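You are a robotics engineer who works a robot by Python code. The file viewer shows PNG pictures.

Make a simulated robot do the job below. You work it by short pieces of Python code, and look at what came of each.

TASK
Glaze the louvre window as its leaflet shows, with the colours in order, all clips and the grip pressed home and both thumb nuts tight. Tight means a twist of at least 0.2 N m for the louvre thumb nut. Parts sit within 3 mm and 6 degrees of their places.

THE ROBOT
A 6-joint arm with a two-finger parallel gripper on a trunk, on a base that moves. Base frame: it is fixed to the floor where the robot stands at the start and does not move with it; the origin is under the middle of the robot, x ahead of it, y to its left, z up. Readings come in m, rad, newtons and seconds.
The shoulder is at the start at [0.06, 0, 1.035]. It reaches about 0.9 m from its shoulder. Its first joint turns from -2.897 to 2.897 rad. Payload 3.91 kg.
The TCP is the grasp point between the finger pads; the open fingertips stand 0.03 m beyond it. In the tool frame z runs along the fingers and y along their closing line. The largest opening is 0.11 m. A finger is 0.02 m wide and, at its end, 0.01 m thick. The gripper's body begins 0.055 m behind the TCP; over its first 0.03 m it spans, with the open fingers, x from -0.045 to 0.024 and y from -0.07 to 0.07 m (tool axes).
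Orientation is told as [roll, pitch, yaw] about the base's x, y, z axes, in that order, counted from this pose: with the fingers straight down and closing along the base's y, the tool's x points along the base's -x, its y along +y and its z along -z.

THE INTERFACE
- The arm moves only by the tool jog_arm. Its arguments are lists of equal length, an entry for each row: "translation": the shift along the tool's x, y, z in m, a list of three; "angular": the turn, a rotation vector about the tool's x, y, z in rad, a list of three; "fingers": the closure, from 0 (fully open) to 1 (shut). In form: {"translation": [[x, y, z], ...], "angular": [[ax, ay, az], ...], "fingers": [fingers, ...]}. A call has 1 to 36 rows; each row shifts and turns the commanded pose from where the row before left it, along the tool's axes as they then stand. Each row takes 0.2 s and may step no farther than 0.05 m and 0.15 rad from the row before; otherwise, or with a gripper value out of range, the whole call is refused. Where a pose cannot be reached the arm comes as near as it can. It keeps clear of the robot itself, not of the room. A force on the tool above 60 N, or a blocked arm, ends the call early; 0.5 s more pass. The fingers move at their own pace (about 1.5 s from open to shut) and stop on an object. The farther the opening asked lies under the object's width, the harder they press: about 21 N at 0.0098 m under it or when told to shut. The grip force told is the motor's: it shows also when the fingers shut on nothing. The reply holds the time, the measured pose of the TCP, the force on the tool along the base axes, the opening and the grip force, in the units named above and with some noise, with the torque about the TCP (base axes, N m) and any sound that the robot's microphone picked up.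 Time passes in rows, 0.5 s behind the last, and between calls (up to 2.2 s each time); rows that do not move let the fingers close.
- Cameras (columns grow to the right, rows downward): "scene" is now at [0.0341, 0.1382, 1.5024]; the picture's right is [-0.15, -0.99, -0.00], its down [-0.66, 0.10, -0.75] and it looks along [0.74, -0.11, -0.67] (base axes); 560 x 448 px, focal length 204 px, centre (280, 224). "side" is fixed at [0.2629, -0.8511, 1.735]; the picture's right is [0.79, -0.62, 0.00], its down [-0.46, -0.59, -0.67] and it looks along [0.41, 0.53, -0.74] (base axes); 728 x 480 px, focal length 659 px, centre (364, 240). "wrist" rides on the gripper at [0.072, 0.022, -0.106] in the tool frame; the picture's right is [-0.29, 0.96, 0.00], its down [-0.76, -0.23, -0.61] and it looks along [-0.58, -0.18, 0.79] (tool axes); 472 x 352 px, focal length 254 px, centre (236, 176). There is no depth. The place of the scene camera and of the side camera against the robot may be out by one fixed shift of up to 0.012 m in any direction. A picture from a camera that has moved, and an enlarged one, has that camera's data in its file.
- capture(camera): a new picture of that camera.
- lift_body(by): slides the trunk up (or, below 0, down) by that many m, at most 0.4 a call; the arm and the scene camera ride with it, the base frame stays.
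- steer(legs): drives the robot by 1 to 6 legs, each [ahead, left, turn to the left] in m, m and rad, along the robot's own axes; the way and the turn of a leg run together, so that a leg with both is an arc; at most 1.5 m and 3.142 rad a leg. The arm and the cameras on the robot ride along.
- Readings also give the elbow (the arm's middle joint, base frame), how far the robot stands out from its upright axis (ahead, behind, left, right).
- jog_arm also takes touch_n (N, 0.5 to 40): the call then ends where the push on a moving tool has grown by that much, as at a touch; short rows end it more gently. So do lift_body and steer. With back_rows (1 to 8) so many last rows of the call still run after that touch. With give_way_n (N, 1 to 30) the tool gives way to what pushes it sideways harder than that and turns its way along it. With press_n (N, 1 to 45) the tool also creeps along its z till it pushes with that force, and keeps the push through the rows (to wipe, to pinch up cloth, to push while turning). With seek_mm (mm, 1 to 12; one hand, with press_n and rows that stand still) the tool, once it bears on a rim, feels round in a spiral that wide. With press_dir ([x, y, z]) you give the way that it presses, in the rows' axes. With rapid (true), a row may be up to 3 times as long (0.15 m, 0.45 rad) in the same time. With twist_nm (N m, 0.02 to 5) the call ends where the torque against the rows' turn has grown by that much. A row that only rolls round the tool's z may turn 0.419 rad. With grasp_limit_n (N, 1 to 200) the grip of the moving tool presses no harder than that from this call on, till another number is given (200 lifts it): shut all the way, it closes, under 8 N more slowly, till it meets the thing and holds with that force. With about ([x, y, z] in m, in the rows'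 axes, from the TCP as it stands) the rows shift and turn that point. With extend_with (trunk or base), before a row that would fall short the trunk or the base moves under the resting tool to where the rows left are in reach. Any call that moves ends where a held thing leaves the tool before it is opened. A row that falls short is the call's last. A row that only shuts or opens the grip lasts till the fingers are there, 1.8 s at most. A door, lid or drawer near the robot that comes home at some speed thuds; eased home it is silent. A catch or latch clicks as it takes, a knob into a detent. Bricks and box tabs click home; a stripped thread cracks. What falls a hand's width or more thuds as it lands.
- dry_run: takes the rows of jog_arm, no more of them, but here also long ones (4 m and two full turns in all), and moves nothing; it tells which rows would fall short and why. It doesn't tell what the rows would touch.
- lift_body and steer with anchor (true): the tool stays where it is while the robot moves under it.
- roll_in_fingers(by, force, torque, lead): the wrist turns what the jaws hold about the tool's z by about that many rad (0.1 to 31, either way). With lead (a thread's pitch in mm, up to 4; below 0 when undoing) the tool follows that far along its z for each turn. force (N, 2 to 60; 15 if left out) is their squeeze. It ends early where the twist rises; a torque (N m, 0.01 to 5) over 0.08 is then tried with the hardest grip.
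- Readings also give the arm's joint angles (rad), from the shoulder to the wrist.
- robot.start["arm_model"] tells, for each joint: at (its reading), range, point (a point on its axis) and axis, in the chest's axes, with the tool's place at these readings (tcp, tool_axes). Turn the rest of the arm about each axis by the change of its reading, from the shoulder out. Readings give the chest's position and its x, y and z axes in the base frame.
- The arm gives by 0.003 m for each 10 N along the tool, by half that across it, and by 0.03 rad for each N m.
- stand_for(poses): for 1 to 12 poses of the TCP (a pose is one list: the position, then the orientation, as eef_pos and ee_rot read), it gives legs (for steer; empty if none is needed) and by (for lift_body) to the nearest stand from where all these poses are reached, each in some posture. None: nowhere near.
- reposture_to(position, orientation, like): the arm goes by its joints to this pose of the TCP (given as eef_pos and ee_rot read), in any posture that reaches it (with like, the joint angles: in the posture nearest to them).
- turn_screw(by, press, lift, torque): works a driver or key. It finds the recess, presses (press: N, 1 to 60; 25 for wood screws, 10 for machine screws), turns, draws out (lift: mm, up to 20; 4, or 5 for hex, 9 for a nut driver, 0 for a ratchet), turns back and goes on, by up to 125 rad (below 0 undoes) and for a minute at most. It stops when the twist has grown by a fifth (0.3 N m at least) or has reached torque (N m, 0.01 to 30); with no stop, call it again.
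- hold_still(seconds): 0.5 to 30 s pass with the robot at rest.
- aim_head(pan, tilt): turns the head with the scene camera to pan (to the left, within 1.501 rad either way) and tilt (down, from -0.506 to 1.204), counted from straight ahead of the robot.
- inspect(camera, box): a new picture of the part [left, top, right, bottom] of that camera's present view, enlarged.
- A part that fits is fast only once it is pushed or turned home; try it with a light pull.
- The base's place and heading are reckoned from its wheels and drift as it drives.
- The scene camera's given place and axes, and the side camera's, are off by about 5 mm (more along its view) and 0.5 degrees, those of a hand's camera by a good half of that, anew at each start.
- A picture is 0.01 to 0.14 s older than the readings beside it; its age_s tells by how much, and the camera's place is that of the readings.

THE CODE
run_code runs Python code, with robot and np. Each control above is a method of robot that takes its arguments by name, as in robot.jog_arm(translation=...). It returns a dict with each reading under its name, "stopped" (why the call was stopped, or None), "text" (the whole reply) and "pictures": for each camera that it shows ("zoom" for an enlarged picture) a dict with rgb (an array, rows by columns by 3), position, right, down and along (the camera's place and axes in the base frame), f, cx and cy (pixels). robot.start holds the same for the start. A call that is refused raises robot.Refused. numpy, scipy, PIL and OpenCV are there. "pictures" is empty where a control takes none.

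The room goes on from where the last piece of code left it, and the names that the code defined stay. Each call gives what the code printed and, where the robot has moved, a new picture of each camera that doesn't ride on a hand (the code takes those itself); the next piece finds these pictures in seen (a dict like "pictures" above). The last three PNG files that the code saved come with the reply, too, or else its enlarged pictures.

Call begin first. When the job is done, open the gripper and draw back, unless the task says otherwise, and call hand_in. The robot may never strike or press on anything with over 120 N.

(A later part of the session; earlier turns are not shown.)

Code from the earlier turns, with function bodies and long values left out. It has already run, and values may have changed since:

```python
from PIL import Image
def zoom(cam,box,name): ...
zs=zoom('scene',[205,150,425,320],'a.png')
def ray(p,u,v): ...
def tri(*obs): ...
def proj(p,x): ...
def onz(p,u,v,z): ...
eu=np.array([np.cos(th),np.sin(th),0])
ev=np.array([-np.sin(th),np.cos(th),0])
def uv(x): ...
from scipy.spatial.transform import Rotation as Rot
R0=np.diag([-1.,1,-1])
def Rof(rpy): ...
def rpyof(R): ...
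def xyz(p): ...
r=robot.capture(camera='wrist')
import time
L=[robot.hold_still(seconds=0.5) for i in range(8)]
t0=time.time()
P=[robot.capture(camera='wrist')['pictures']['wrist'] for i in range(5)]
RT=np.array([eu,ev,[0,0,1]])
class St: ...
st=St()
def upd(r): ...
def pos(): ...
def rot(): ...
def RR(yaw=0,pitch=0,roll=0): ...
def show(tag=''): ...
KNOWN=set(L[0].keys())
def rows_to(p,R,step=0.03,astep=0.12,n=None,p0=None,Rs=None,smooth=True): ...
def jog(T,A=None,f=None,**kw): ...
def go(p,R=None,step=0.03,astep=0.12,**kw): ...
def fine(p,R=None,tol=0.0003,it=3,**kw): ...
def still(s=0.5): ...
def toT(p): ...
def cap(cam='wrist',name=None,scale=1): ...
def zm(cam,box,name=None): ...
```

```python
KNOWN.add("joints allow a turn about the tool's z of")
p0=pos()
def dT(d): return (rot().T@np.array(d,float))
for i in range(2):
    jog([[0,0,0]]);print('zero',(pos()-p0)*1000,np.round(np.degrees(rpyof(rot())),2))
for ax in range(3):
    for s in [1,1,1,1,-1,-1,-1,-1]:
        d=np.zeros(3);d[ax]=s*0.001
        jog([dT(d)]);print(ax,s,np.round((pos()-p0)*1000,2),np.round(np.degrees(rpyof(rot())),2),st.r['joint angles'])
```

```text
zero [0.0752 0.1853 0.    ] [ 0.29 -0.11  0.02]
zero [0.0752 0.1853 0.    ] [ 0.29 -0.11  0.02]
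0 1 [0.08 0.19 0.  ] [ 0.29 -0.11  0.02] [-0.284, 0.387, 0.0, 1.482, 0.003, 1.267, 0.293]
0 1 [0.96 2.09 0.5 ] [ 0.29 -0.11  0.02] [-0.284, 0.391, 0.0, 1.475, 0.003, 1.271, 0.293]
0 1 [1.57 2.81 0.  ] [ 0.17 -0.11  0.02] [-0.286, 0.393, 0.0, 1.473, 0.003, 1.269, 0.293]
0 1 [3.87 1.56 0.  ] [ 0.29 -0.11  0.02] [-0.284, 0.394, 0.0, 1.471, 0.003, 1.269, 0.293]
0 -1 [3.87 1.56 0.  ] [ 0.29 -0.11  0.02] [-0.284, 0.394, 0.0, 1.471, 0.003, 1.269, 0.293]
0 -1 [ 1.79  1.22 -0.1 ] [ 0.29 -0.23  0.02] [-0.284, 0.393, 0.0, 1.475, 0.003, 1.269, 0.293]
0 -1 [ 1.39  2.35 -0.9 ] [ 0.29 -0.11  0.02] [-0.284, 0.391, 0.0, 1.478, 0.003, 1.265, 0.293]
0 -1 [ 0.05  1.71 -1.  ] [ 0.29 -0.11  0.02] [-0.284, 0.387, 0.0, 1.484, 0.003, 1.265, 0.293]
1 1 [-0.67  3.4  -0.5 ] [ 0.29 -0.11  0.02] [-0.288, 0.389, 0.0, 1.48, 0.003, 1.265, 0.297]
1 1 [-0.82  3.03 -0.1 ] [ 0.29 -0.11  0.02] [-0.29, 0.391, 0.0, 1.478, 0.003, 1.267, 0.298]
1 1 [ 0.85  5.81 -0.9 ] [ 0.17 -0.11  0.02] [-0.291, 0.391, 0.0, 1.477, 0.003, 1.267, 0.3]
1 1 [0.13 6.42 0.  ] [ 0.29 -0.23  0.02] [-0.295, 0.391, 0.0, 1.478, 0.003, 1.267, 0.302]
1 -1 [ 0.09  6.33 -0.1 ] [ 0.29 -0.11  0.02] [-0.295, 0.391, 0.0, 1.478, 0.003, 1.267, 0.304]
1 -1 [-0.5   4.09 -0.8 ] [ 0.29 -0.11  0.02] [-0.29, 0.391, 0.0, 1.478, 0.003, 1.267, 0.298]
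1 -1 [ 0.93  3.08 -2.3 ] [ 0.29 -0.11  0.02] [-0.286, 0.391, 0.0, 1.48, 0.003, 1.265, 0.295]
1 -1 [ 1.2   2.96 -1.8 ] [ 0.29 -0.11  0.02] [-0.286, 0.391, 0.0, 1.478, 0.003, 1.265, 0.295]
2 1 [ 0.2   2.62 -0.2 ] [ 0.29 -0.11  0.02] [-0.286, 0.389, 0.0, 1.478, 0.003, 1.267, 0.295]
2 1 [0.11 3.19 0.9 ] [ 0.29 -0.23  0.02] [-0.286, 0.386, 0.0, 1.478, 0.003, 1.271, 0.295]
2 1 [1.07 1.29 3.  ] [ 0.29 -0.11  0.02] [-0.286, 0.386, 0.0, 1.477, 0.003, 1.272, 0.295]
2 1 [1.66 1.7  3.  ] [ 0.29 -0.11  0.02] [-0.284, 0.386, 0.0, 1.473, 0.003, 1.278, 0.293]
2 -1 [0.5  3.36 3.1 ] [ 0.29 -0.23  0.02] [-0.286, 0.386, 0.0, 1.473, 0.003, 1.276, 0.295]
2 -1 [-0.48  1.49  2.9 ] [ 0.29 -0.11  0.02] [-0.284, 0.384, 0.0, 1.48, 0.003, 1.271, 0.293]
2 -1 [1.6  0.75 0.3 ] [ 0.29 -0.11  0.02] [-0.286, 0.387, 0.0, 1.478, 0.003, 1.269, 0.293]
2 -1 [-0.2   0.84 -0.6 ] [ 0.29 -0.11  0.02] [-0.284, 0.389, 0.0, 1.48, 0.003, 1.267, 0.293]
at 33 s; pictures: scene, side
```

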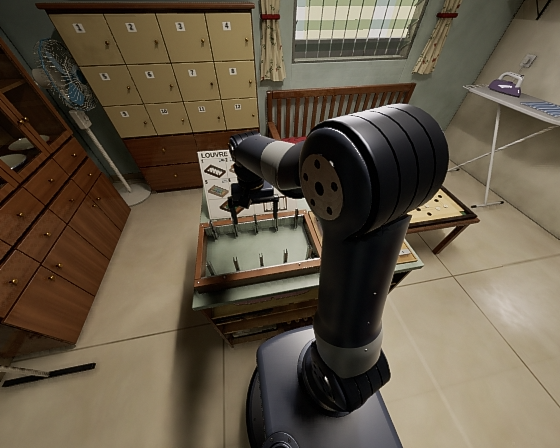

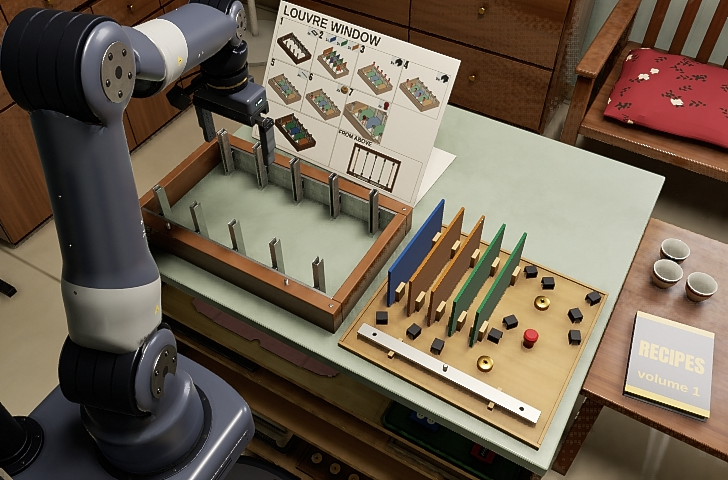

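```python
import cv2
def gray(p): return cv2.cvtColor(p['rgb'],cv2.COLOR_RGB2GRAY).astype(np.float32)
box=[60,0,260,110]
def patchshift(a,b,c,h=30,s=40):
    x,y=int(c[0]),int(c[1])
    t=gray(a)[y-h:y+h,x-h:x+h];g=gray(b)
    x0=max(0,x-h-s);y0=max(0,y-h-s)
    m=cv2.matchTemplate(g[y0:y+h+s,x0:x+h+s],t,cv2.TM_CCOEFF_NORMED)
    j,i=np.unravel_index(m.argmax(),m.shape)
    dx=0.5*(m[j,i-1]-m[j,i+1])/(m[j,i-1]-2*m[j,i]+m[j,i+1]);dy=0.5*(m[j-1,i]-m[j+1,i])/(m[j-1,i]-2*m[j,i]+m[j+1,i])
    return np.array([x0+i+dx-(x-h),y0+j+dy-(y-h)])
box=[100,15,200,90]
ref=zm('wrist',box,'a.png');p0=pos();c=np.zeros(3)
pix=np.array([180,190]);X=onz(ref,*pix,0.885);print(X)
for d in [(0,1,0)]*4+[(0,-1,0)]*8+[(0,1,0)]*4+[(1,0,0)]*4+[(-1,0,0)]*6+[(1,0,0)]*2:
    d=np.array(d)*0.0005;c=c+d
    jog([dT(d)]);q=zm('wrist',box)
    s=patchshift(ref,q,pix)
    Y=onz(ref,*(pix+s),0.885)
    print('cmd',np.round(c*1000,2),'eef',np.round((pos()-p0)*1000,2),'cam',np.round((q['position']-ref['position'])*1000,2),'img',np.round((X-Y)*1000,2)[:2],'predres',np.round(proj(q,X)-pix-s,1),np.round((q['along']-ref['along'])*1000,1))
```

```text
[ 0.5052 -0.3769  0.885 ]
cmd [0.  0.5 0. ] eef [-0.17 -0.15 -0.2 ] cam [-0.17 -0.15 -0.2 ] img [ 0.01 -0.03] predres [0.8 0.9] [0. 0. 0.]
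cmd [0. 1. 0.] eef [1.08 0.53 0.2 ] cam [-0.61 -0.18  0.  ] img [-0.4  0.7] predres [ 6.3 -2.6] [ 0.8 -2.   1.1]
cmd [0.  1.5 0. ] eef [0.23 2.17 0.8 ] cam [0.1 0.5 1.2] img [0.29 1.26] predres [ 7.4 -0.9] [-0.7 -1.4 -0.1]
cmd [0. 2. 0.] eef [-0.37  3.6   0.7 ] cam [ 0.49  2.28 -0.2 ] img [-0.16  2.47] predres [-1.  -2.6] [ 0.1 -0.9  0.2]
cmd [0.  1.5 0. ] eef [-0.21  1.6  -0.1 ] cam [-0.45 -0.03 -0.4 ] img [-0.11  1.41] predres [ 6.4 -0.9] [ 0.4 -0.2  0.3]
cmd [0. 1. 0.] eef [-0.21  1.6  -0.1 ] cam [-0.54  0.   -0.4 ] img [-0.12  1.42] predres [ 6.6 -0.5] [ 0.4 -0.2  0.3]
cmd [0.  0.5 0. ] eef [-0.21  1.6  -0.1 ] cam [-0.54  0.   -0.4 ] img [-0.13  1.44] predres [ 6.6 -0.9] [ 0.4 -0.1  0.4]
cmd [0. 0. 0.] eef [-0.13  0.48 -0.5 ] cam [-0.04 -0.63  1.  ] img [ 0.02 -0.04] predres [ 5.3 -2.4] [ 0.3 -1.5  0.5]
cmd [ 0.  -0.5  0. ] eef [-0.18  0.61 -0.5 ] cam [-0.1 -0.5  1. ] img [ 0.04 -0.06] predres [ 4.7 -2. ] [ 0.3 -1.4  0.6]
cmd [ 0. -1.  0.] eef [ 1.06 -0.32 -0.5 ] cam [ 1.34 -2.27 -0.4 ] img [ 0.05 -1.16] predres [ 2.8 -8.6] [ 0.3 -1.7  0.6]
cmd [ 0.  -1.5  0. ] eef [ 1.29 -1.6  -0.1 ] cam [ 0.23 -1.28  1.1 ] img [-0.29 -1.45] predres [-0.6 -3.4] [ 0.3 -1.   0.4]
cmd [ 0. -2.  0.] eef [ 1.62 -1.85 -0.5 ] cam [ 0.57 -1.53  0.6 ] img [-0.11 -1.56] predres [-1.1 -3.8] [ 0.3 -1.   0.4]
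cmd [ 0.  -1.5  0. ] eef [ 1.62 -1.85 -0.6 ] cam [ 0.57 -1.53  0.6 ] img [-0.09 -1.58] predres [-1.1 -3.5] [ 0.3 -1.   0.3]
cmd [ 0. -1.  0.] eef [ 1.8  -0.62  1.2 ] cam [ 0.3  -2.71  0.7 ] img [ 0.63 -1.06] predres [ 7.6 -3.2] [1.  0.1 0.7]
cmd [ 0.  -0.5  0. ] eef [ 0.44  1.87 -0.9 ] cam [ 0.41 -0.6  -0.3 ] img [0.17 0.15] predres [ 1.4 -4.4] [1.2 0.1 0.9]
cmd [0. 0. 0.] eef [ 0.4   1.78 -1.  ] cam [ 0.41 -0.6  -0.4 ] img [-0.13  0.1 ] predres [ 0.3 -5.4] [1.1 0.1 0.8]
cmd [0.5 0.  0. ] eef [ 0.4   1.78 -1.  ] cam [ 0.5  -0.63 -0.4 ] img [-0.06  0.11] predres [ 0.5 -5.5] [1.1 0.1 0.8]
cmd [1. 0. 0.] eef [ 0.4   1.78 -1.  ] cam [ 0.5  -0.63 -0.4 ] img [-0.04  0.09] predres [ 0.3 -5.6] [1.1 0.1 0.9]
cmd [1.5 0.  0. ] eef [3.23 0.52 0.3 ] cam [1.52 0.03 0.3 ] img [1.46 0.39] predres [ 5.6 -1.8] [-0.3 -2.4  0.2]
cmd [2. 0. 0.] eef [3.23 0.52 0.3 ] cam [ 1.39 -0.03  0.3 ] img [1.41 0.36] predres [ 5.6 -1.6] [-0.3 -2.3  0.3]
cmd [1.5 0.  0. ] eef [3.23 0.52 0.3 ] cam [ 1.39 -0.03  0.3 ] img [1.46 0.4 ] predres [ 5.9 -1.4] [-0.2 -2.3  0.3]
cmd [1. 0. 0.] eef [3.23 0.52 0.4 ] cam [ 1.39 -0.03  0.3 ] img [1.45 0.41] predres [ 5.8 -1.7] [-0.1 -2.2  0.4]
cmd [0.5 0.  0. ] eef [ 0.95 -0.06  0.5 ] cam [ 1.11  0.09 -0.7 ] img [0.6  0.15] predres [-0.9 -0.8] [-0.5 -1.4  0. ]
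cmd [0. 0. 0.] eef [-0.23  2.36  1.7 ] cam [ 0.17 -0.39  0.  ] img [-0.13  0.31] predres [ 2.6 -4. ] [0.4 0.3 0.3]
cmd [-0.5  0.   0. ] eef [-0.23  2.36  1.7 ] cam [ 0.17 -0.39  0.  ] img [-0.14  0.32] predres [ 2.6 -4. ] [0.4 0.3 0.3]
cmd [-1.  0.  0.] eef [-0.88  2.08  0.  ] cam [-1.25 -0.68 -1.2 ] img [-1.36  0.08] predres [0.7 0.5] [-0.2 -0.1 -0.1]
cmd [-0.5  0.   0. ] eef [ 1.37 -0.34  1.7 ] cam [-0.16 -1.45  0.  ] img [ 0.06 -0.54] predres [ 5.  -1.9] [ 0.8 -1.1  0.8]
cmd [0. 0. 0.] eef [ 1.28 -0.3   1.6 ] cam [-0.25 -1.41 -0.1 ] img [-0.19 -0.54] predres [ 4.5 -2.6] [ 0.8 -1.1  0.8]
at 45 s; pictures: scene, side, a.png
```

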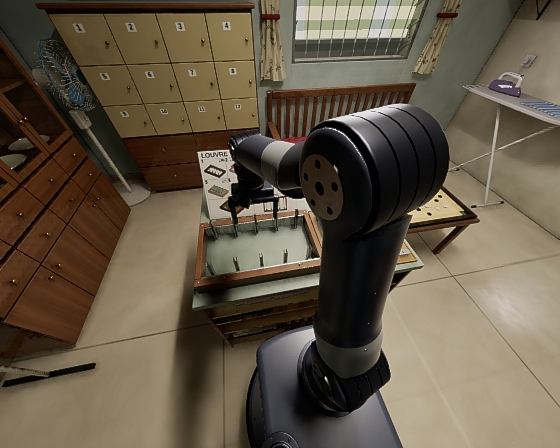

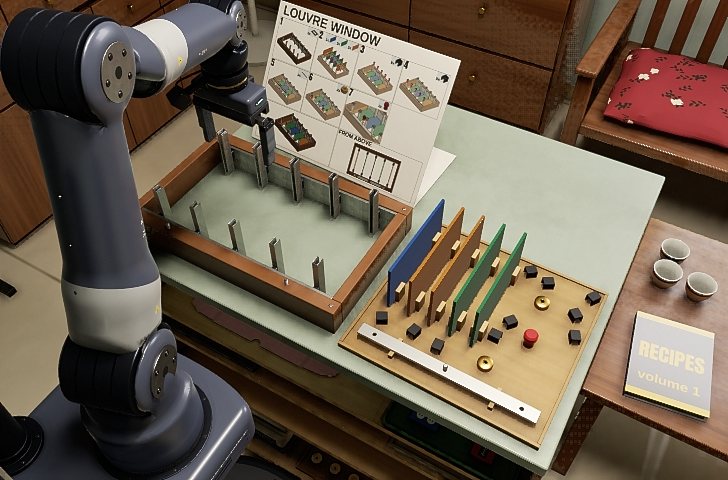

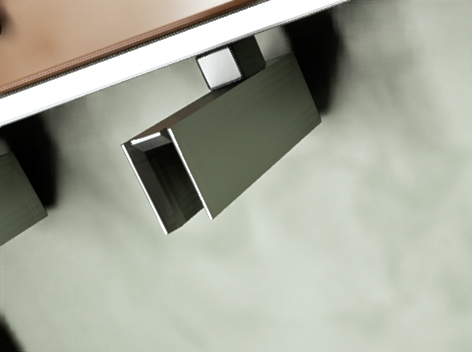

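```python
sd=toT(robot.start['pictures']['side']);zsT=toT(zs)
print('leaflet',tri((sd,458,60),(zsT,236,27)),tri((sd,281,2),(zsT,38,69)))
print(robot.dry_run(translation=[[0,0,-0.01]],angular=[[0,0,0]],fingers=[0]))
st.p=pos()
def sync(p=None,R=None):
    p=st.p if p is None else np.array(p,float); R=st.R if R is None else R
    r=upd(robot.reposture_to(position=(RT.T@p).tolist(),orientation=rpyof(RT.T@R).tolist(),like=st.r['joint angles']))
    st.p=p.copy();st.R=R
    return r
def jog(T,A=None,f=None,**kw):
    if f is not None: st.f=f
    if A is None: A=[[0,0,0]]*len(T)
    r=upd(robot.jog_arm(translation=[list(map(float,t)) for t in T],angular=[list(map(float,a)) for a in A],fingers=[float(st.f)]*len(T),**kw))
    for t,a in zip(T,A):
        st.p=st.p+st.R@np.array(t,float);st.R=st.R@Rot.from_rotvec(a).as_matrix()
    if r['stopped'] or 'press_n' in kw or 'give_way_n' in kw:
        st.p=pos();st.R=rot()
    return r
def go(p,R=None,step=0.03,astep=0.12,smooth=True,**kw):
    R=st.R if R is None else R
    T,A=rows_to(p,R,step,astep,p0=st.p,Rs=st.R,smooth=smooth)
    for i in range(0,len(T),36):
        r=jog(T[i:i+36],A[i:i+36],**kw)
        if r['stopped']: print('STOPPED',r['stopped']);break
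    return r
def mv(d,**kw): return go(st.p+np.array(d,float),**kw)
r=sync([0.55,-0.29,1.06],RR(0));print(r['text'])
E=[]
for d in [(0.01,0,0),(0,0.01,0),(-0.01,0,0),(0,-0.01,0),(0,0,0.01),(0,0,-0.01)]*2:
    mv(d);E.append(np.r_[(pos()-st.p)*1000,np.degrees(rpyof(rot()))])
E=np.array(E);print(E,E.mean(0))
```

```text
leaflet (array([ 0.9416, -0.5039,  1.0414]), [0.0034204212265610545, 0.0034204212265611317]) (array([ 0.9675, -0.0853,  1.04  ]), [0.0024282357071909507, 0.0024282357071908857])
{'stopped': None, 'text': 'every row is in reach', 'every row is in reach': '', 'pictures': {}}
time: 45.4
eef_pos: [0.6185, -0.0619, 1.0604]
ee_rot: [0.003, -0.002, 0.386]
ft_force: [-0.5, -0.1, 0.0]
torque: [0.03, 0.02, -0.03]
grip_width: 0.1099
grip_force: 0.1
joint angles: [-0.288, 0.38, 0.0, 1.461, 0.002, 1.297, 0.297]
elbow: [0.3735, -0.2603, 1.3835]
trunk travel left (down, up): [-0.475, 0.115]
robot x, y, heading: [0.2331, -0.3537, 0.39]
stands out: [0.514, 0.296, 0.296, 0.296]
chest position: [0.234, -0.354, 1.0334]
chest axes: [[0.9229, 0.3851, -0.0005], [-0.3851, 0.9229, -0.0007], [0.0002, 0.0008, 1.0]]
head pan, tilt: [-0.201, 0.852]
[[-0.5211 -0.0663 -0.3    -0.2865 -0.0573  0.0194]
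 [ 0.7592  0.5305  0.8    -0.2865 -0.0573  0.0194]
 [-0.0542 -0.5837  0.7    -0.2865 -0.0573  0.0194]
 [ 0.1069  1.0405  0.3    -0.2292 -0.0573  0.0194]
 [-0.4922  0.0965  1.6    -0.2865 -0.0573  0.0194]
 [-0.2491  0.4295  0.     -0.2865 -0.0573  0.0194]
 [ 0.0202  0.4694  0.5    -0.2865 -0.0573  0.0194]
 [ 0.0124 -0.2456  1.5    -0.2865 -0.0573  0.0194]
 [ 0.122   1.1795  1.6    -0.2865 -0.0573  0.0194]
 [ 0.272   0.6497 -0.6    -0.2292 -0.0573  0.1339]
 [-2.1857 -0.6189  1.4    -0.2865 -0.0573  0.0194]
 [ 0.2518  0.3341  0.1    -0.2865 -0.0573  0.0194]] [-0.1631  0.2679  0.6333 -0.2769 -0.0573  0.0289]
at 53 s; pictures: scene, side
```

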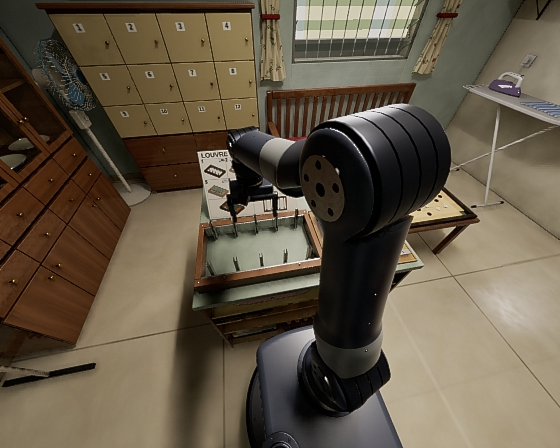

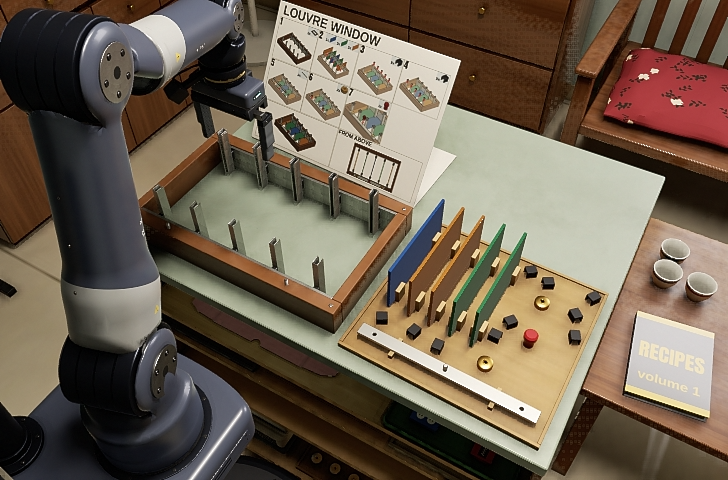

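```python
def toT(p):
    q=dict(p)
    for k in ['position','right','down','along']: q[k]=RT@np.array(p[k])
    q['tp']=pos();q['tR']=rot();q['cp']=st.p.copy();q['cR']=st.R.copy();q['w']=st.r['grip_width'];q['q']=st.r['joint angles']
    return q
def hires(k=4,cols=None,rows=None,name=None,cam='wrist'):
    W,H={'wrist':(472,352),'side':(728,480),'scene':(560,448)}[cam]
    cols=list(range(k)) if cols is None else cols; rows=list(range(k)) if rows is None else rows
    im=np.zeros((H*len(rows),W*len(cols),3),np.uint8);first=None
    for a,j in enumerate(rows):
        for b,i in enumerate(cols):
            p=zm(cam,[i*W/k,j*H/k,(i+1)*W/k,(j+1)*H/k])
            im[a*H:(a+1)*H,b*W:(b+1)*W]=p['rgb']
            if first is None: first=p
            else: assert abs(p['cx']+b*W-first['cx'])<0.3 and abs(p['cy']+a*H-first['cy'])<0.3,(p['cx'],p['cy'],first['cx'],first['cy'])
    first['rgb']=im
    if name: Image.fromarray(im).save(name)
    return first
V=[]
t0=time.time()
go([0.60,-0.33,1.06],RR(0));V.append(hires(4,rows=[0,1,2],name='a.png'))
print(time.time()-t0,V[0]['f'],V[0]['cx'],V[0]['cy'])
go([0.60,-0.52,1.06],RR(0));V.append(hires(4,rows=[0,1,2]))
go([0.58,-0.70,1.04],RR(0));V.append(hires(4,rows=[0,1,2],name='b.png'))
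show()
```

```text
14.317524194717407 1017.5 944.0 704.0
 p [ 0.582  -0.7008  1.0387] rpy [0.11 0.06 0.19] F [-0.3 -0.3 -0.6] T [ 0.03 -0.01  0.  ] w 0.1099 gf 0.0 stop None {}
at 59 s; pictures: scene, side, a.png, b.png
```

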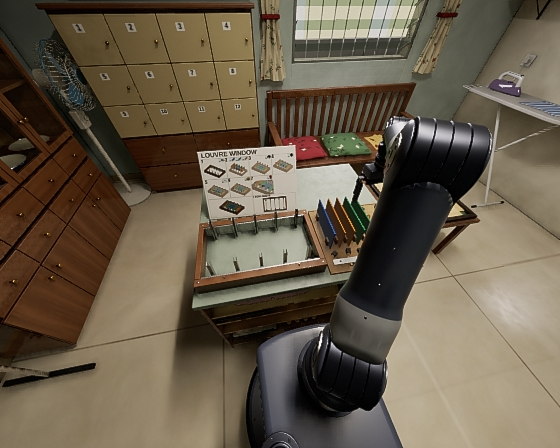

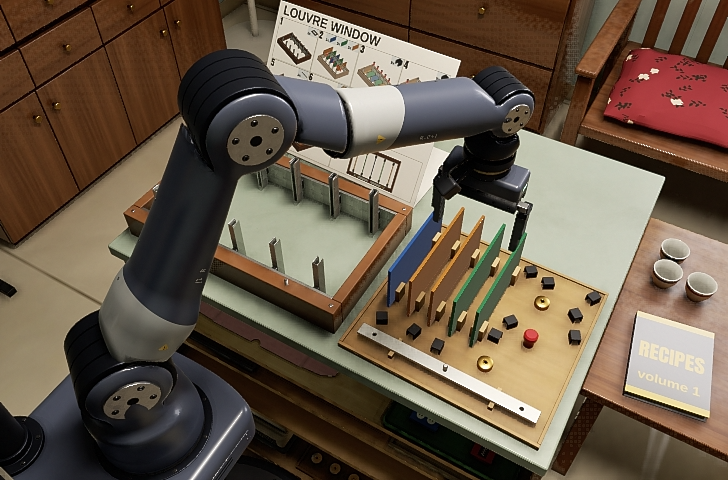

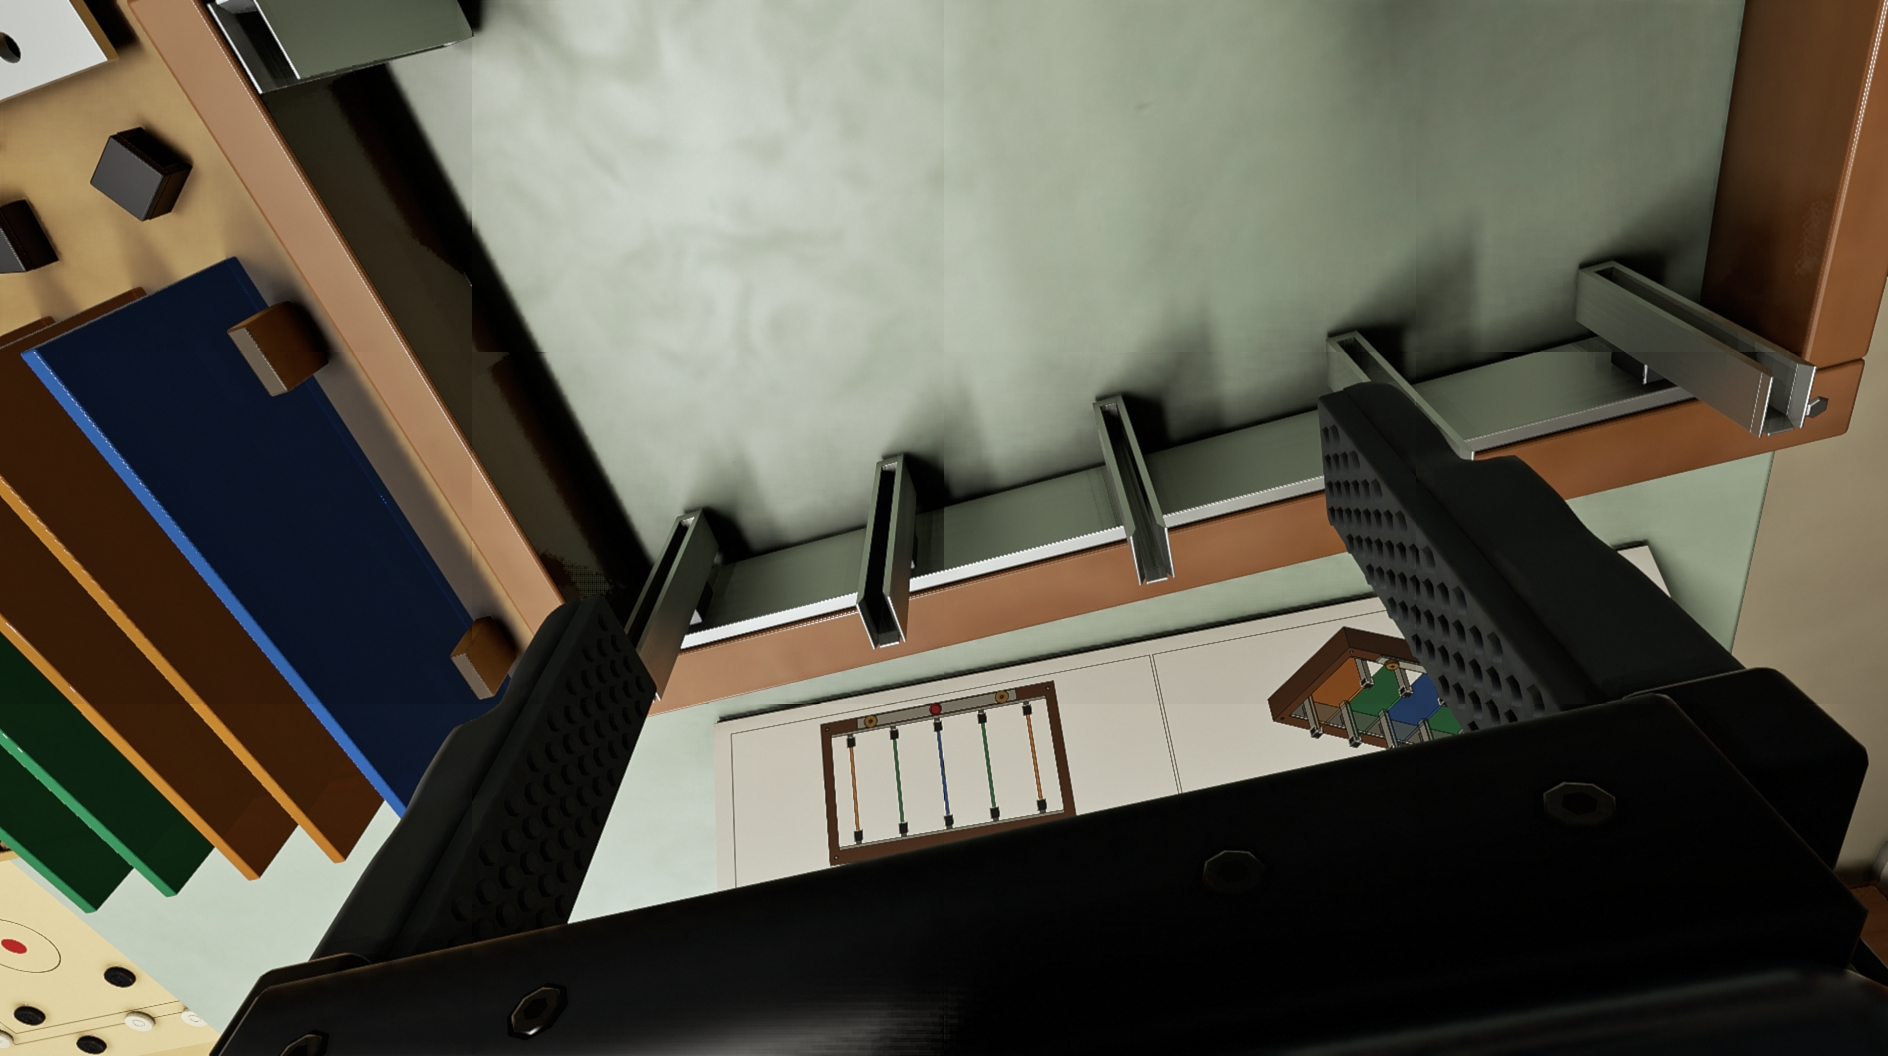

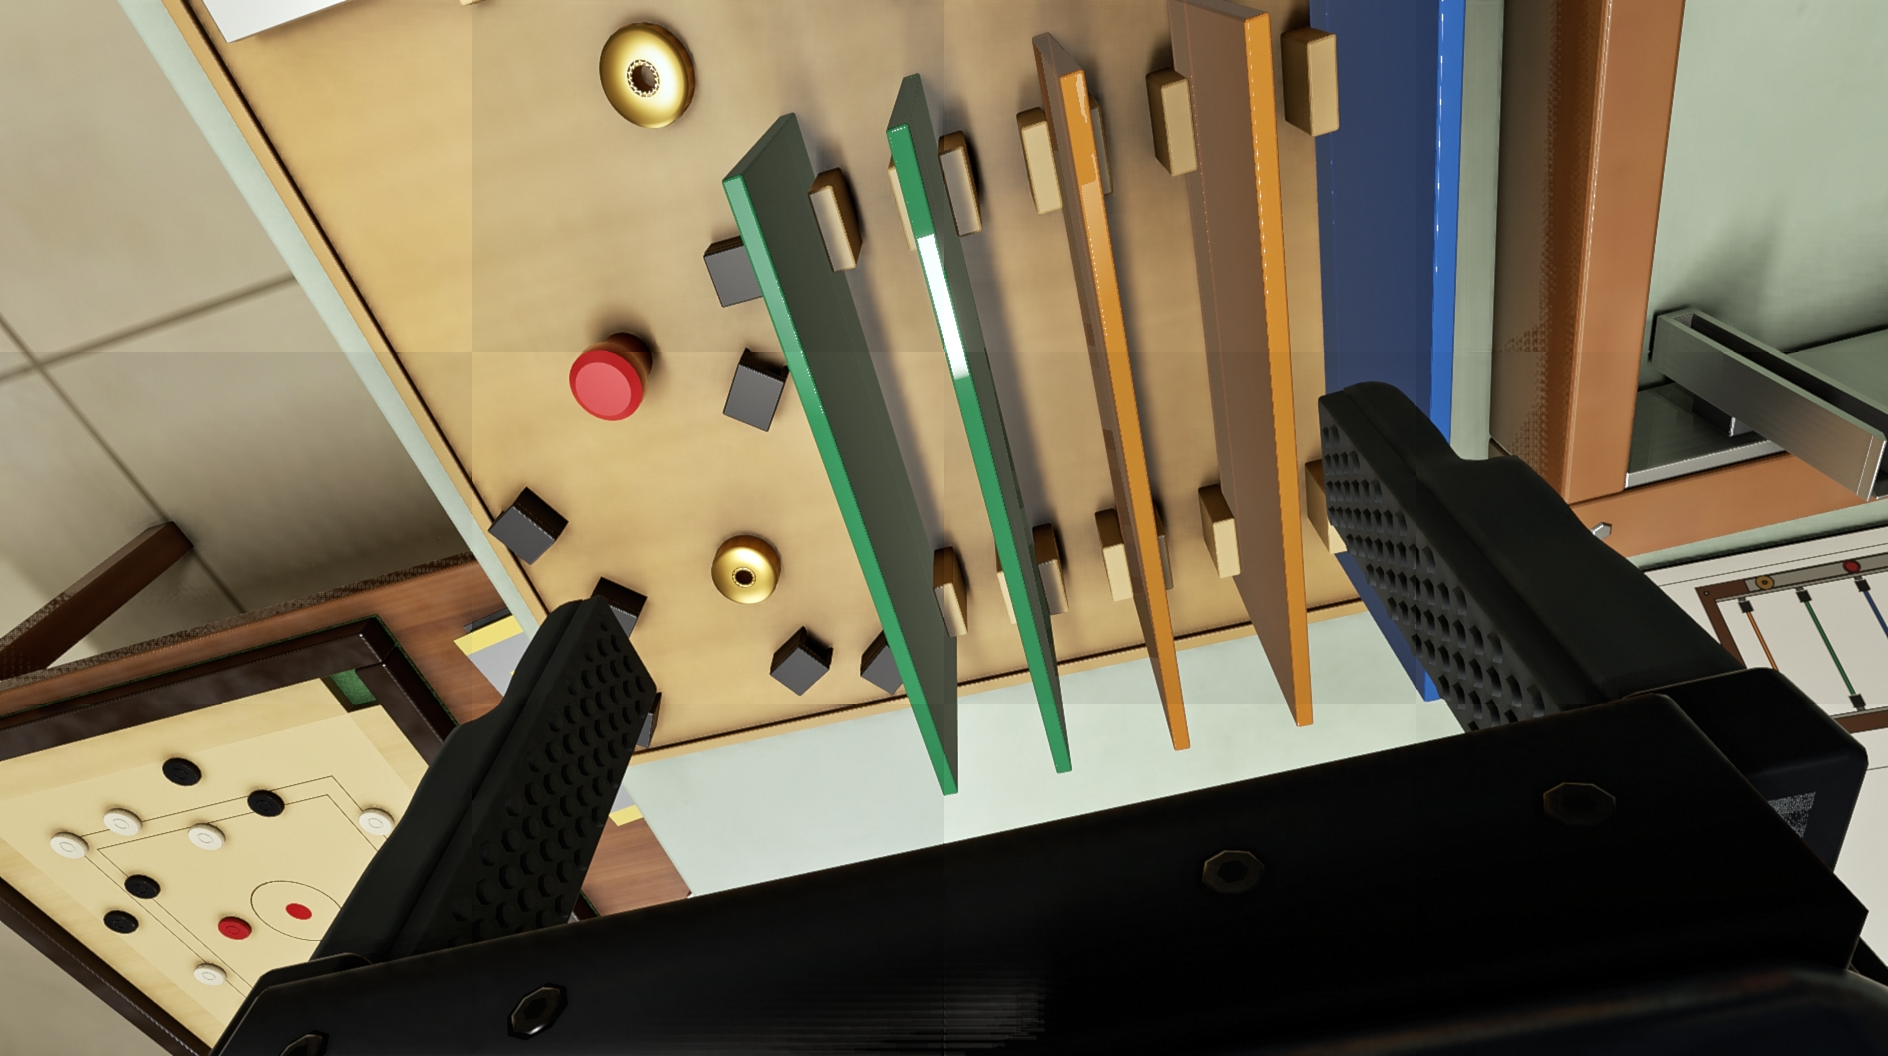

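```python
def Rz(a): return Rot.from_euler('z',a,degrees=True).as_matrix()
go([0.58,-0.55,1.10],RR(0))
VL=[]
for p,R in [([0.68,-0.33,1.11],RR(0)),([0.68,-0.40,1.11],RR(45)),([0.68,-0.28,1.11],RR(-45)),([0.68,-0.30,1.08],RR(0,-30)@Rz(70)),([0.68,-0.33,1.07],RR(0,-30)@Rz(20)),([0.68,-0.33,1.08],RR(0,-30)@Rz(-40)),([0.68,-0.36,1.08],RR(0,-40)@Rz(-100))]:
    go(p,R);VL.append(hires(4,rows=[0,1,2]));show()
def montage(ims,n,name,s=1.0):
    ims=[cv2.resize(i,None,fx=s,fy=s,interpolation=cv2.INTER_AREA) if s!=1 else i for i in ims]
    h=max(i.shape[0] for i in ims);w=max(i.shape[1] for i in ims)
    M=np.zeros(((h+4)*int(np.ceil(len(ims)/n)),(w+4)*n,3),np.uint8)
    for k,i in enumerate(ims): M[(k//n)*(h+4):(k//n)*(h+4)+i.shape[0],(k%n)*(w+4):(k%n)*(w+4)+i.shape[1]]=i
    Image.fromarray(M).save(name)
montage([v['rgb'] for v in VL],4,'a.png',0.18)
```

```text
p [ 0.6804 -0.3306  1.1113] rpy [-0.11  0.06  0.19] F [ 0.6 -0.3 -0.4] T [ 0.02 -0.03  0.  ] w 0.1099 gf 0.2 stop None {}
 p [ 0.6795 -0.4022  1.11  ] rpy [-0.    0.17 44.71] F [-0.5  0.2  0.1] T [-0.04  0.02 -0.01] w 0.1099 gf 0.0 stop None {}
 p [ 0.6799 -0.279   1.1096] rpy [ -0.29   0.29 -44.79] F [-0.5 -0.1  0.2] T [-0.03  0.02  0.  ] w 0.1099 gf 0.0 stop None {}
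 p [ 0.6798 -0.3012  1.0798] rpy [ 28.3   -9.91 -72.63] F [-0.8  0.1  0.2] T [-0.02  0.01  0.03] w 0.1099 gf 0.1 stop None {}
 p [ 0.6791 -0.3306  1.0697] rpy [ 11.06 -27.85 -22.73] F [-0.3 -0.5 -0.4] T [ 0.01 -0.    0.02] w 0.1099 gf 0.1 stop None {}
 p [ 0.6794 -0.3307  1.082 ] rpy [-20.51 -22.63  44.25] F [-0.4  0.2  1.3] T [-0.02 -0.   -0.01] w 0.1099 gf 0.1 stop None {}
 p [ 0.6796 -0.3606  1.0788] rpy [-39.42   6.25  97.88] F [0.6 0.5 0.4] T [-0.02  0.01 -0.02] w 0.1099 gf 0.1 stop None {}
at 79 s; pictures: scene, side, a.png
```

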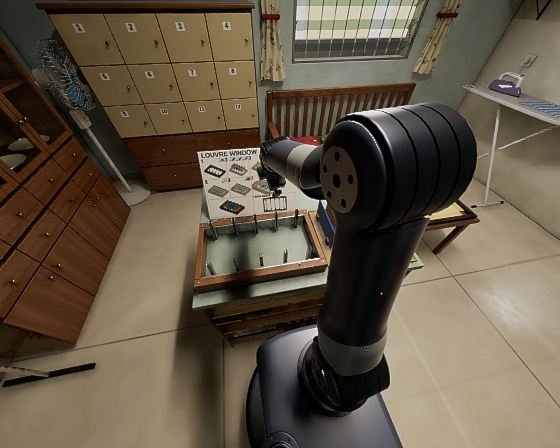

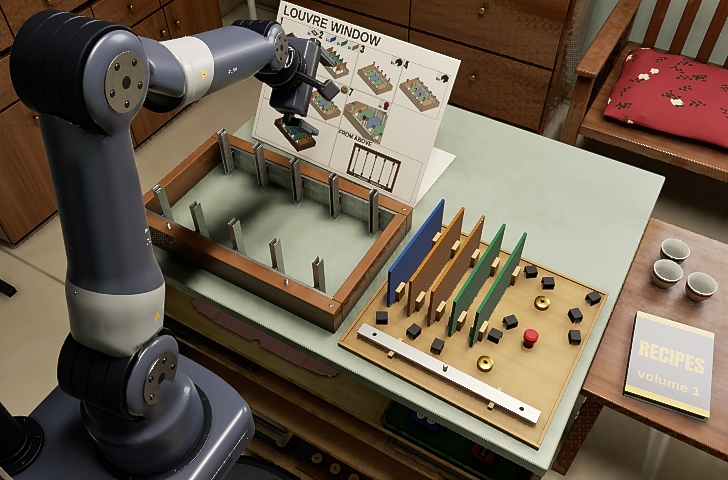

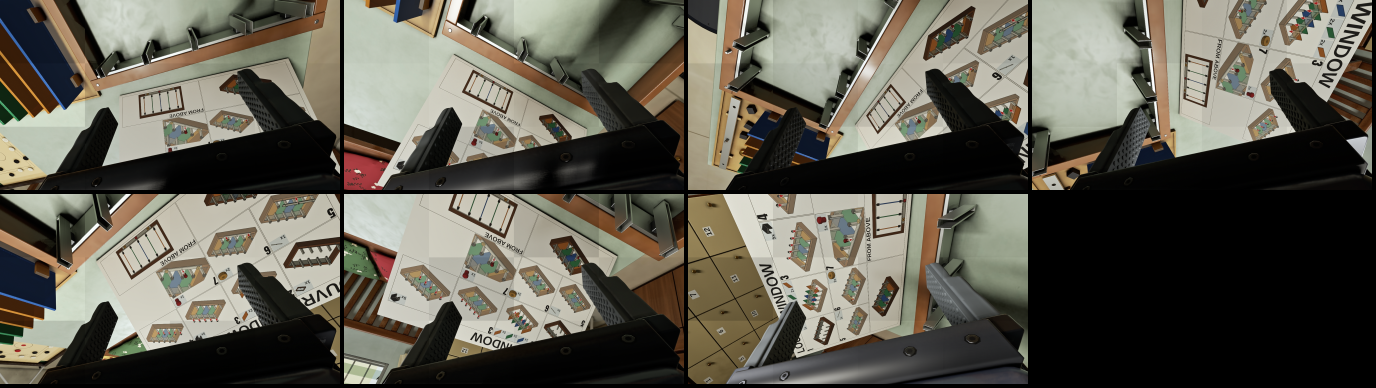

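```python
for p,R in [([0.68,-0.28,1.08],RR(0,-20)@Rz(-65)),([0.66,-0.25,1.03],RR(0,-25)@Rz(0)),([0.68,-0.36,1.08],RR(0,-45)@Rz(110)),([0.66,-0.40,1.05],RR(15,-20)@Rz(45)),([0.69,-0.22,1.10],RR(-15))]:
    go(p,R);VL.append(hires(4,rows=[0,1,2]))
go([0.60,-0.33,1.06],RR(0))
def camR(p): return np.array([p['right'],p['down'],p['along']]).T
ALL=V+VL
Mt0=np.mean([v['tR'].T@(v['position']-v['cp']) for v in ALL],0)
MR0=Rot.from_matrix([v['tR'].T@camR(v) for v in ALL]).mean().as_matrix()
print(Mt0,np.std([v['tR'].T@(v['position']-v['cp']) for v in ALL],0),MR0.T)
print(np.array([Rot.from_matrix(MR0.T@v['tR'].T@camR(v)).as_rotvec() for v in ALL]).std(0))
print('eef-cmd',np.mean([v['tp']-v['cp'] for v in ALL],0),np.std([v['tp']-v['cp'] for v in ALL],0))
# rectify to leaflet plane
LO=np.array([0.955,-0.06,1.04]);La=np.array([-0.05,-1,0]);La/=np.linalg.norm(La);Lb=np.array([-0.14,0,-0.265]);Lb-=La*(Lb@La);Lb/=np.linalg.norm(Lb)
def projN(p,X):
    d=X-p['position'];z=d@p['along']
    return np.stack([p['cx']+p['f']*(d@p['right'])/z,p['cy']+p['f']*(d@p['down'])/z],-1)
def rect(p,O,a,b,w,h,s):
    J,I=np.meshgrid(np.arange(w)+.5,np.arange(h)+.5)
    X=O+J[...,None]*s*a+I[...,None]*s*b
    m=(projN(p,X)-0.5).astype(np.float32)
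    return cv2.remap(p['rgb'],m[...,0],m[...,1],cv2.INTER_CUBIC)
s=0.0003
RL=[rect(v,LO,La,Lb,1550,1030,s) for v in VL]
montage(RL,4,'a.png',0.2)
```

```text
[ 0.0729  0.0221 -0.1066] [0.0009 0.0012 0.0011] [[-0.2904  0.9569  0.0001]
 [-0.76   -0.2306 -0.6077]
 [-0.5815 -0.1766  0.7942]]
[0.0016 0.0014 0.001 ]
eef-cmd [-0.0002 -0.0003 -0.0003] [0.001  0.0008 0.0011]
at 95 s; pictures: scene, side, a.png
```

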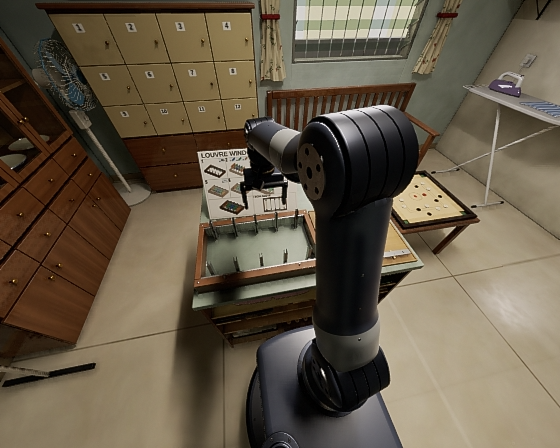

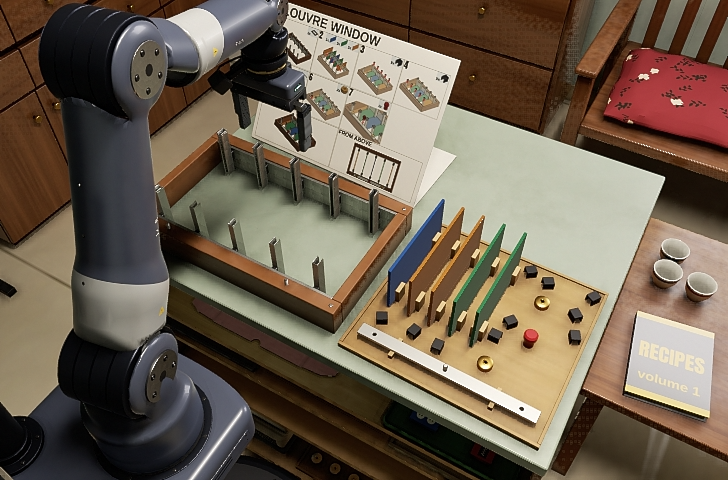

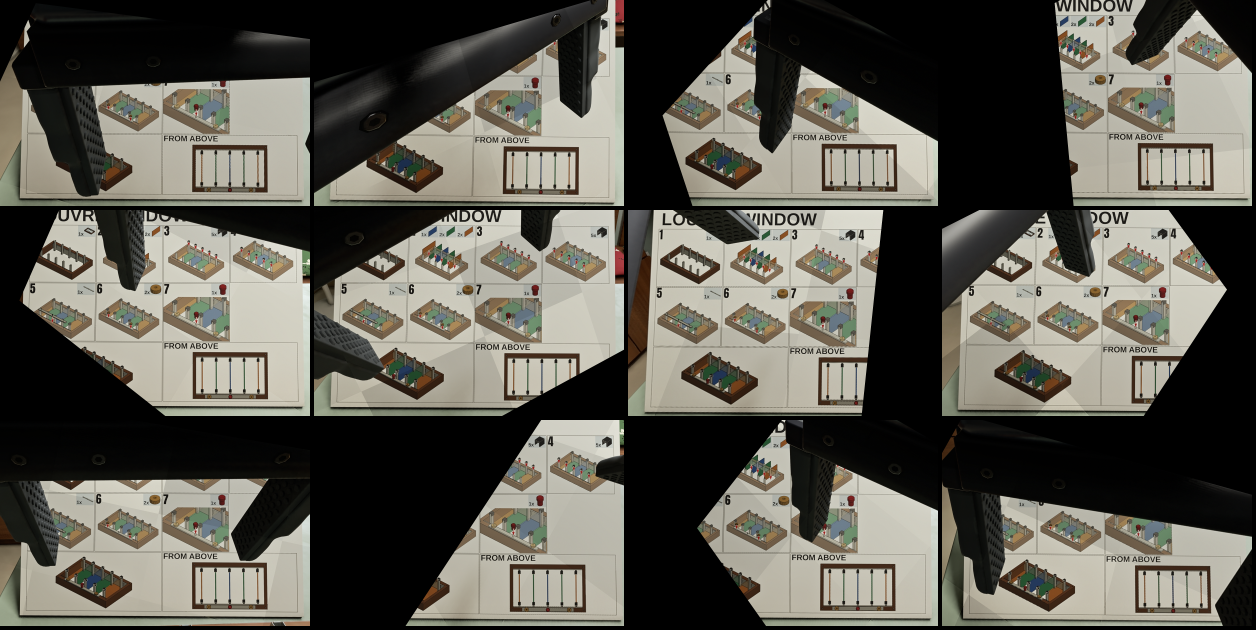

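```python
from scipy.optimize import least_squares
sift=cv2.SIFT_create(3000)
KD=[sift.detectAndCompute(cv2.cvtColor(r,cv2.COLOR_RGB2GRAY),None) for r in RL]
bf=cv2.BFMatcher()
pairs=[]
for i in range(len(VL)):
    for j in range(i+1,len(VL)):
        m=[a for a,b in bf.knnMatch(KD[i][1],KD[j][1],k=2) if a.distance<0.7*b.distance]
        A=np.array([KD[i][0][a.queryIdx].pt for a in m]);B=np.array([KD[j][0][a.trainIdx].pt for a in m])
        if len(m)<20: continue
        k=np.linalg.norm(A-B,axis=1)<60;A=A[k];B=B[k]
        if len(A)<20: continue
        H,mask=cv2.findHomography(A,B,cv2.RANSAC,1.0);mask=mask[:,0]>0
        if mask.sum()<20: continue
        A=A[mask];B=B[mask]
        idx=np.random.permutation(len(A))[:120];A=A[idx];B=B[idx]
        f=lambda P,v: projN(v,LO+(P[:,:1]+.25)*s*La+(P[:,1:]+.25)*s*Lb)
        pairs.append((i,j,f(A,VL[i]),f(B,VL[j])))
print(len(pairs))
n=len(VL)
def toolprior(v):
    Rc=camR(v)@MR0.T
    R=Rot.from_matrix([v['tR'],Rc]).mean().as_matrix()
    p=0.6*v['cp']+0.2*v['tp']+0.2*(v['position']-R@Mt0)
    return p,R
PR=[toolprior(v) for v in VL]
Ln=np.cross(La,Lb)
def res(x,full=False):
    Mt=Mt0+x[:3];MR=MR0@Rot.from_rotvec(x[3:6]).as_matrix()
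    nn=Ln+x[6]*La+x[7]*Lb;O=LO+0.2*La+0.15*Lb+x[8]*Ln
    fs=1+x[9]
    C=[];out=[]
    for k in range(n):
        d=x[10+6*k:16+6*k];p,R=PR[k];R=R@Rot.from_rotvec(d[3:]).as_matrix();p=p+d[:3]
        C.append((p+R@Mt,R@MR));out+=[d[:3]/0.0005,d[3:]/0.001]
    out.append([x[9]/0.005])
    o2=[]
    for i,j,A,B in pairs:
        v=VL[i];c,R=C[i]
        D=np.c_[(A[:,0]-v['cx'])/(v['f']*fs),(A[:,1]-v['cy'])/(v['f']*fs),np.ones(len(A))]@R.T
        X=c+D*(((O-c)@nn)/(D@nn))[:,None]
        v=VL[j];c,R=C[j];Y=(X-c)@R
        o2.append((np.c_[v['cx']+v['f']*fs*Y[:,0]/Y[:,2],v['cy']+v['f']*fs*Y[:,1]/Y[:,2]]-B).ravel()/1.0)
    if full: return np.concatenate(o2)
    return np.concatenate(out+o2)
sol=least_squares(res,np.zeros(10+6*n),x_scale=0.001,loss='soft_l1')
x=sol.x;cov=np.linalg.inv(sol.jac.T@sol.jac)
print('rms px',res(x,True).std());print(x[:10]*1000);print(np.sqrt(np.diag(cov))[:10]*1000)
print(x[10:].reshape(-1,6)*1000)
```

```text
66
rms px 0.2129860845978736
[ 1.8816 -0.2052 -3.6636  0.9888 -4.7058 -2.2757  5.172  38.3279 -4.6585 -0.3272]
[0.39   0.2712 0.8656 0.4389 0.7627 1.2151 0.9421 0.5488 0.8761 0.4352]
[[ 0.1634  0.4219  0.3133  0.138   0.104   1.8148]
 [-0.0418 -0.2553  0.291  -0.3423  0.0086 -1.7583]
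 [ 0.2139 -0.2043 -0.3945  0.2515 -0.9732 -0.3418]
 [-0.141  -0.2006  0.0878 -0.0447 -0.4081  0.1354]
 [-0.0152 -0.253  -0.2152 -0.9245  1.3199  0.736 ]
 [ 0.5605 -0.0048  0.1844  0.3868  0.5574  0.2899]
 [-0.349   0.2337  0.2866  0.8399  0.0637  0.1978]
 [-0.164  -0.4871 -0.0949  0.0158  0.216  -0.2847]
 [-0.0491  0.4815 -0.4786  0.4934  0.3456 -0.0681]
 [ 0.1677  0.1198 -0.4114  0.5749 -0.4811 -0.1371]
 [ 0.2022  0.1924  0.4059 -0.6156 -0.1941  0.5407]
 [-0.6156  0.0051 -0.0772 -1.2053 -0.3115 -1.857 ]]
at 95 s; pictures: none, as the robot has not moved
```

```python
Mt=Mt0+x[:3];MR=MR0@Rot.from_rotvec(x[3:6]).as_matrix();print(Mt)
def withpose(v,p,R):
    q=dict(v);q['position']=p+R@Mt;C=R@MR;q['right'],q['down'],q['along']=C.T;q['P']=p;q['Rt']=R
    return q
def cal(v): return withpose(v,*toolprior(v))
def intool(v): return withpose(v,np.zeros(3),np.eye(3))
def drawl(im,p,P,col=(255,0,0),closed=True,k=1,off=(0,0)):
    q=((projN(p,np.array(P,float))-np.array(off))*k-0.5)*16
    cv2.polylines(im,[np.round(q).astype(np.int32)],closed,col,1,cv2.LINE_AA,4)
def grip(f,**kw): return jog([[0,0,0]],f=f,**kw)
go([0.60,-0.30,1.0],RR(0))
ims=[];FV=[]
for f in [0.75,1.0]:
    grip(f);grip(f);show()
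    v=zm('wrist',[180,100,298,188]);FV.append(v);t=intool(v);im=cv2.resize(v['rgb'],None,fx=1.5,fy=1.5,interpolation=cv2.INTER_CUBIC)
    for sg in [-1,1]:
        y=sg*v['w']/2
        drawl(im,t,[[0.01,y,0],[0.01,y,0.03],[-0.01,y,0.03],[-0.01,y,0]],closed=False,k=1.5)
    ims.append(im)
montage(ims,2,'a.png')
```

```text
[ 0.0748  0.0219 -0.1102]
 p [ 0.5974 -0.2998  0.9991] rpy [-0.11  0.23 -0.15] F [ 0.3 -0.4 -0.1] T [0.03 0.02 0.  ] w 0.0282 gf 0.2 stop None {}
 p [ 0.5976 -0.3002  1.0006] rpy [-0.11  0.23 -0.15] F [ 0.2 -0.1 -0.1] T [-0.01  0.    0.03] w 0.0 gf 16.6 stop None {}
at 99 s; pictures: scene, side, a.png
```

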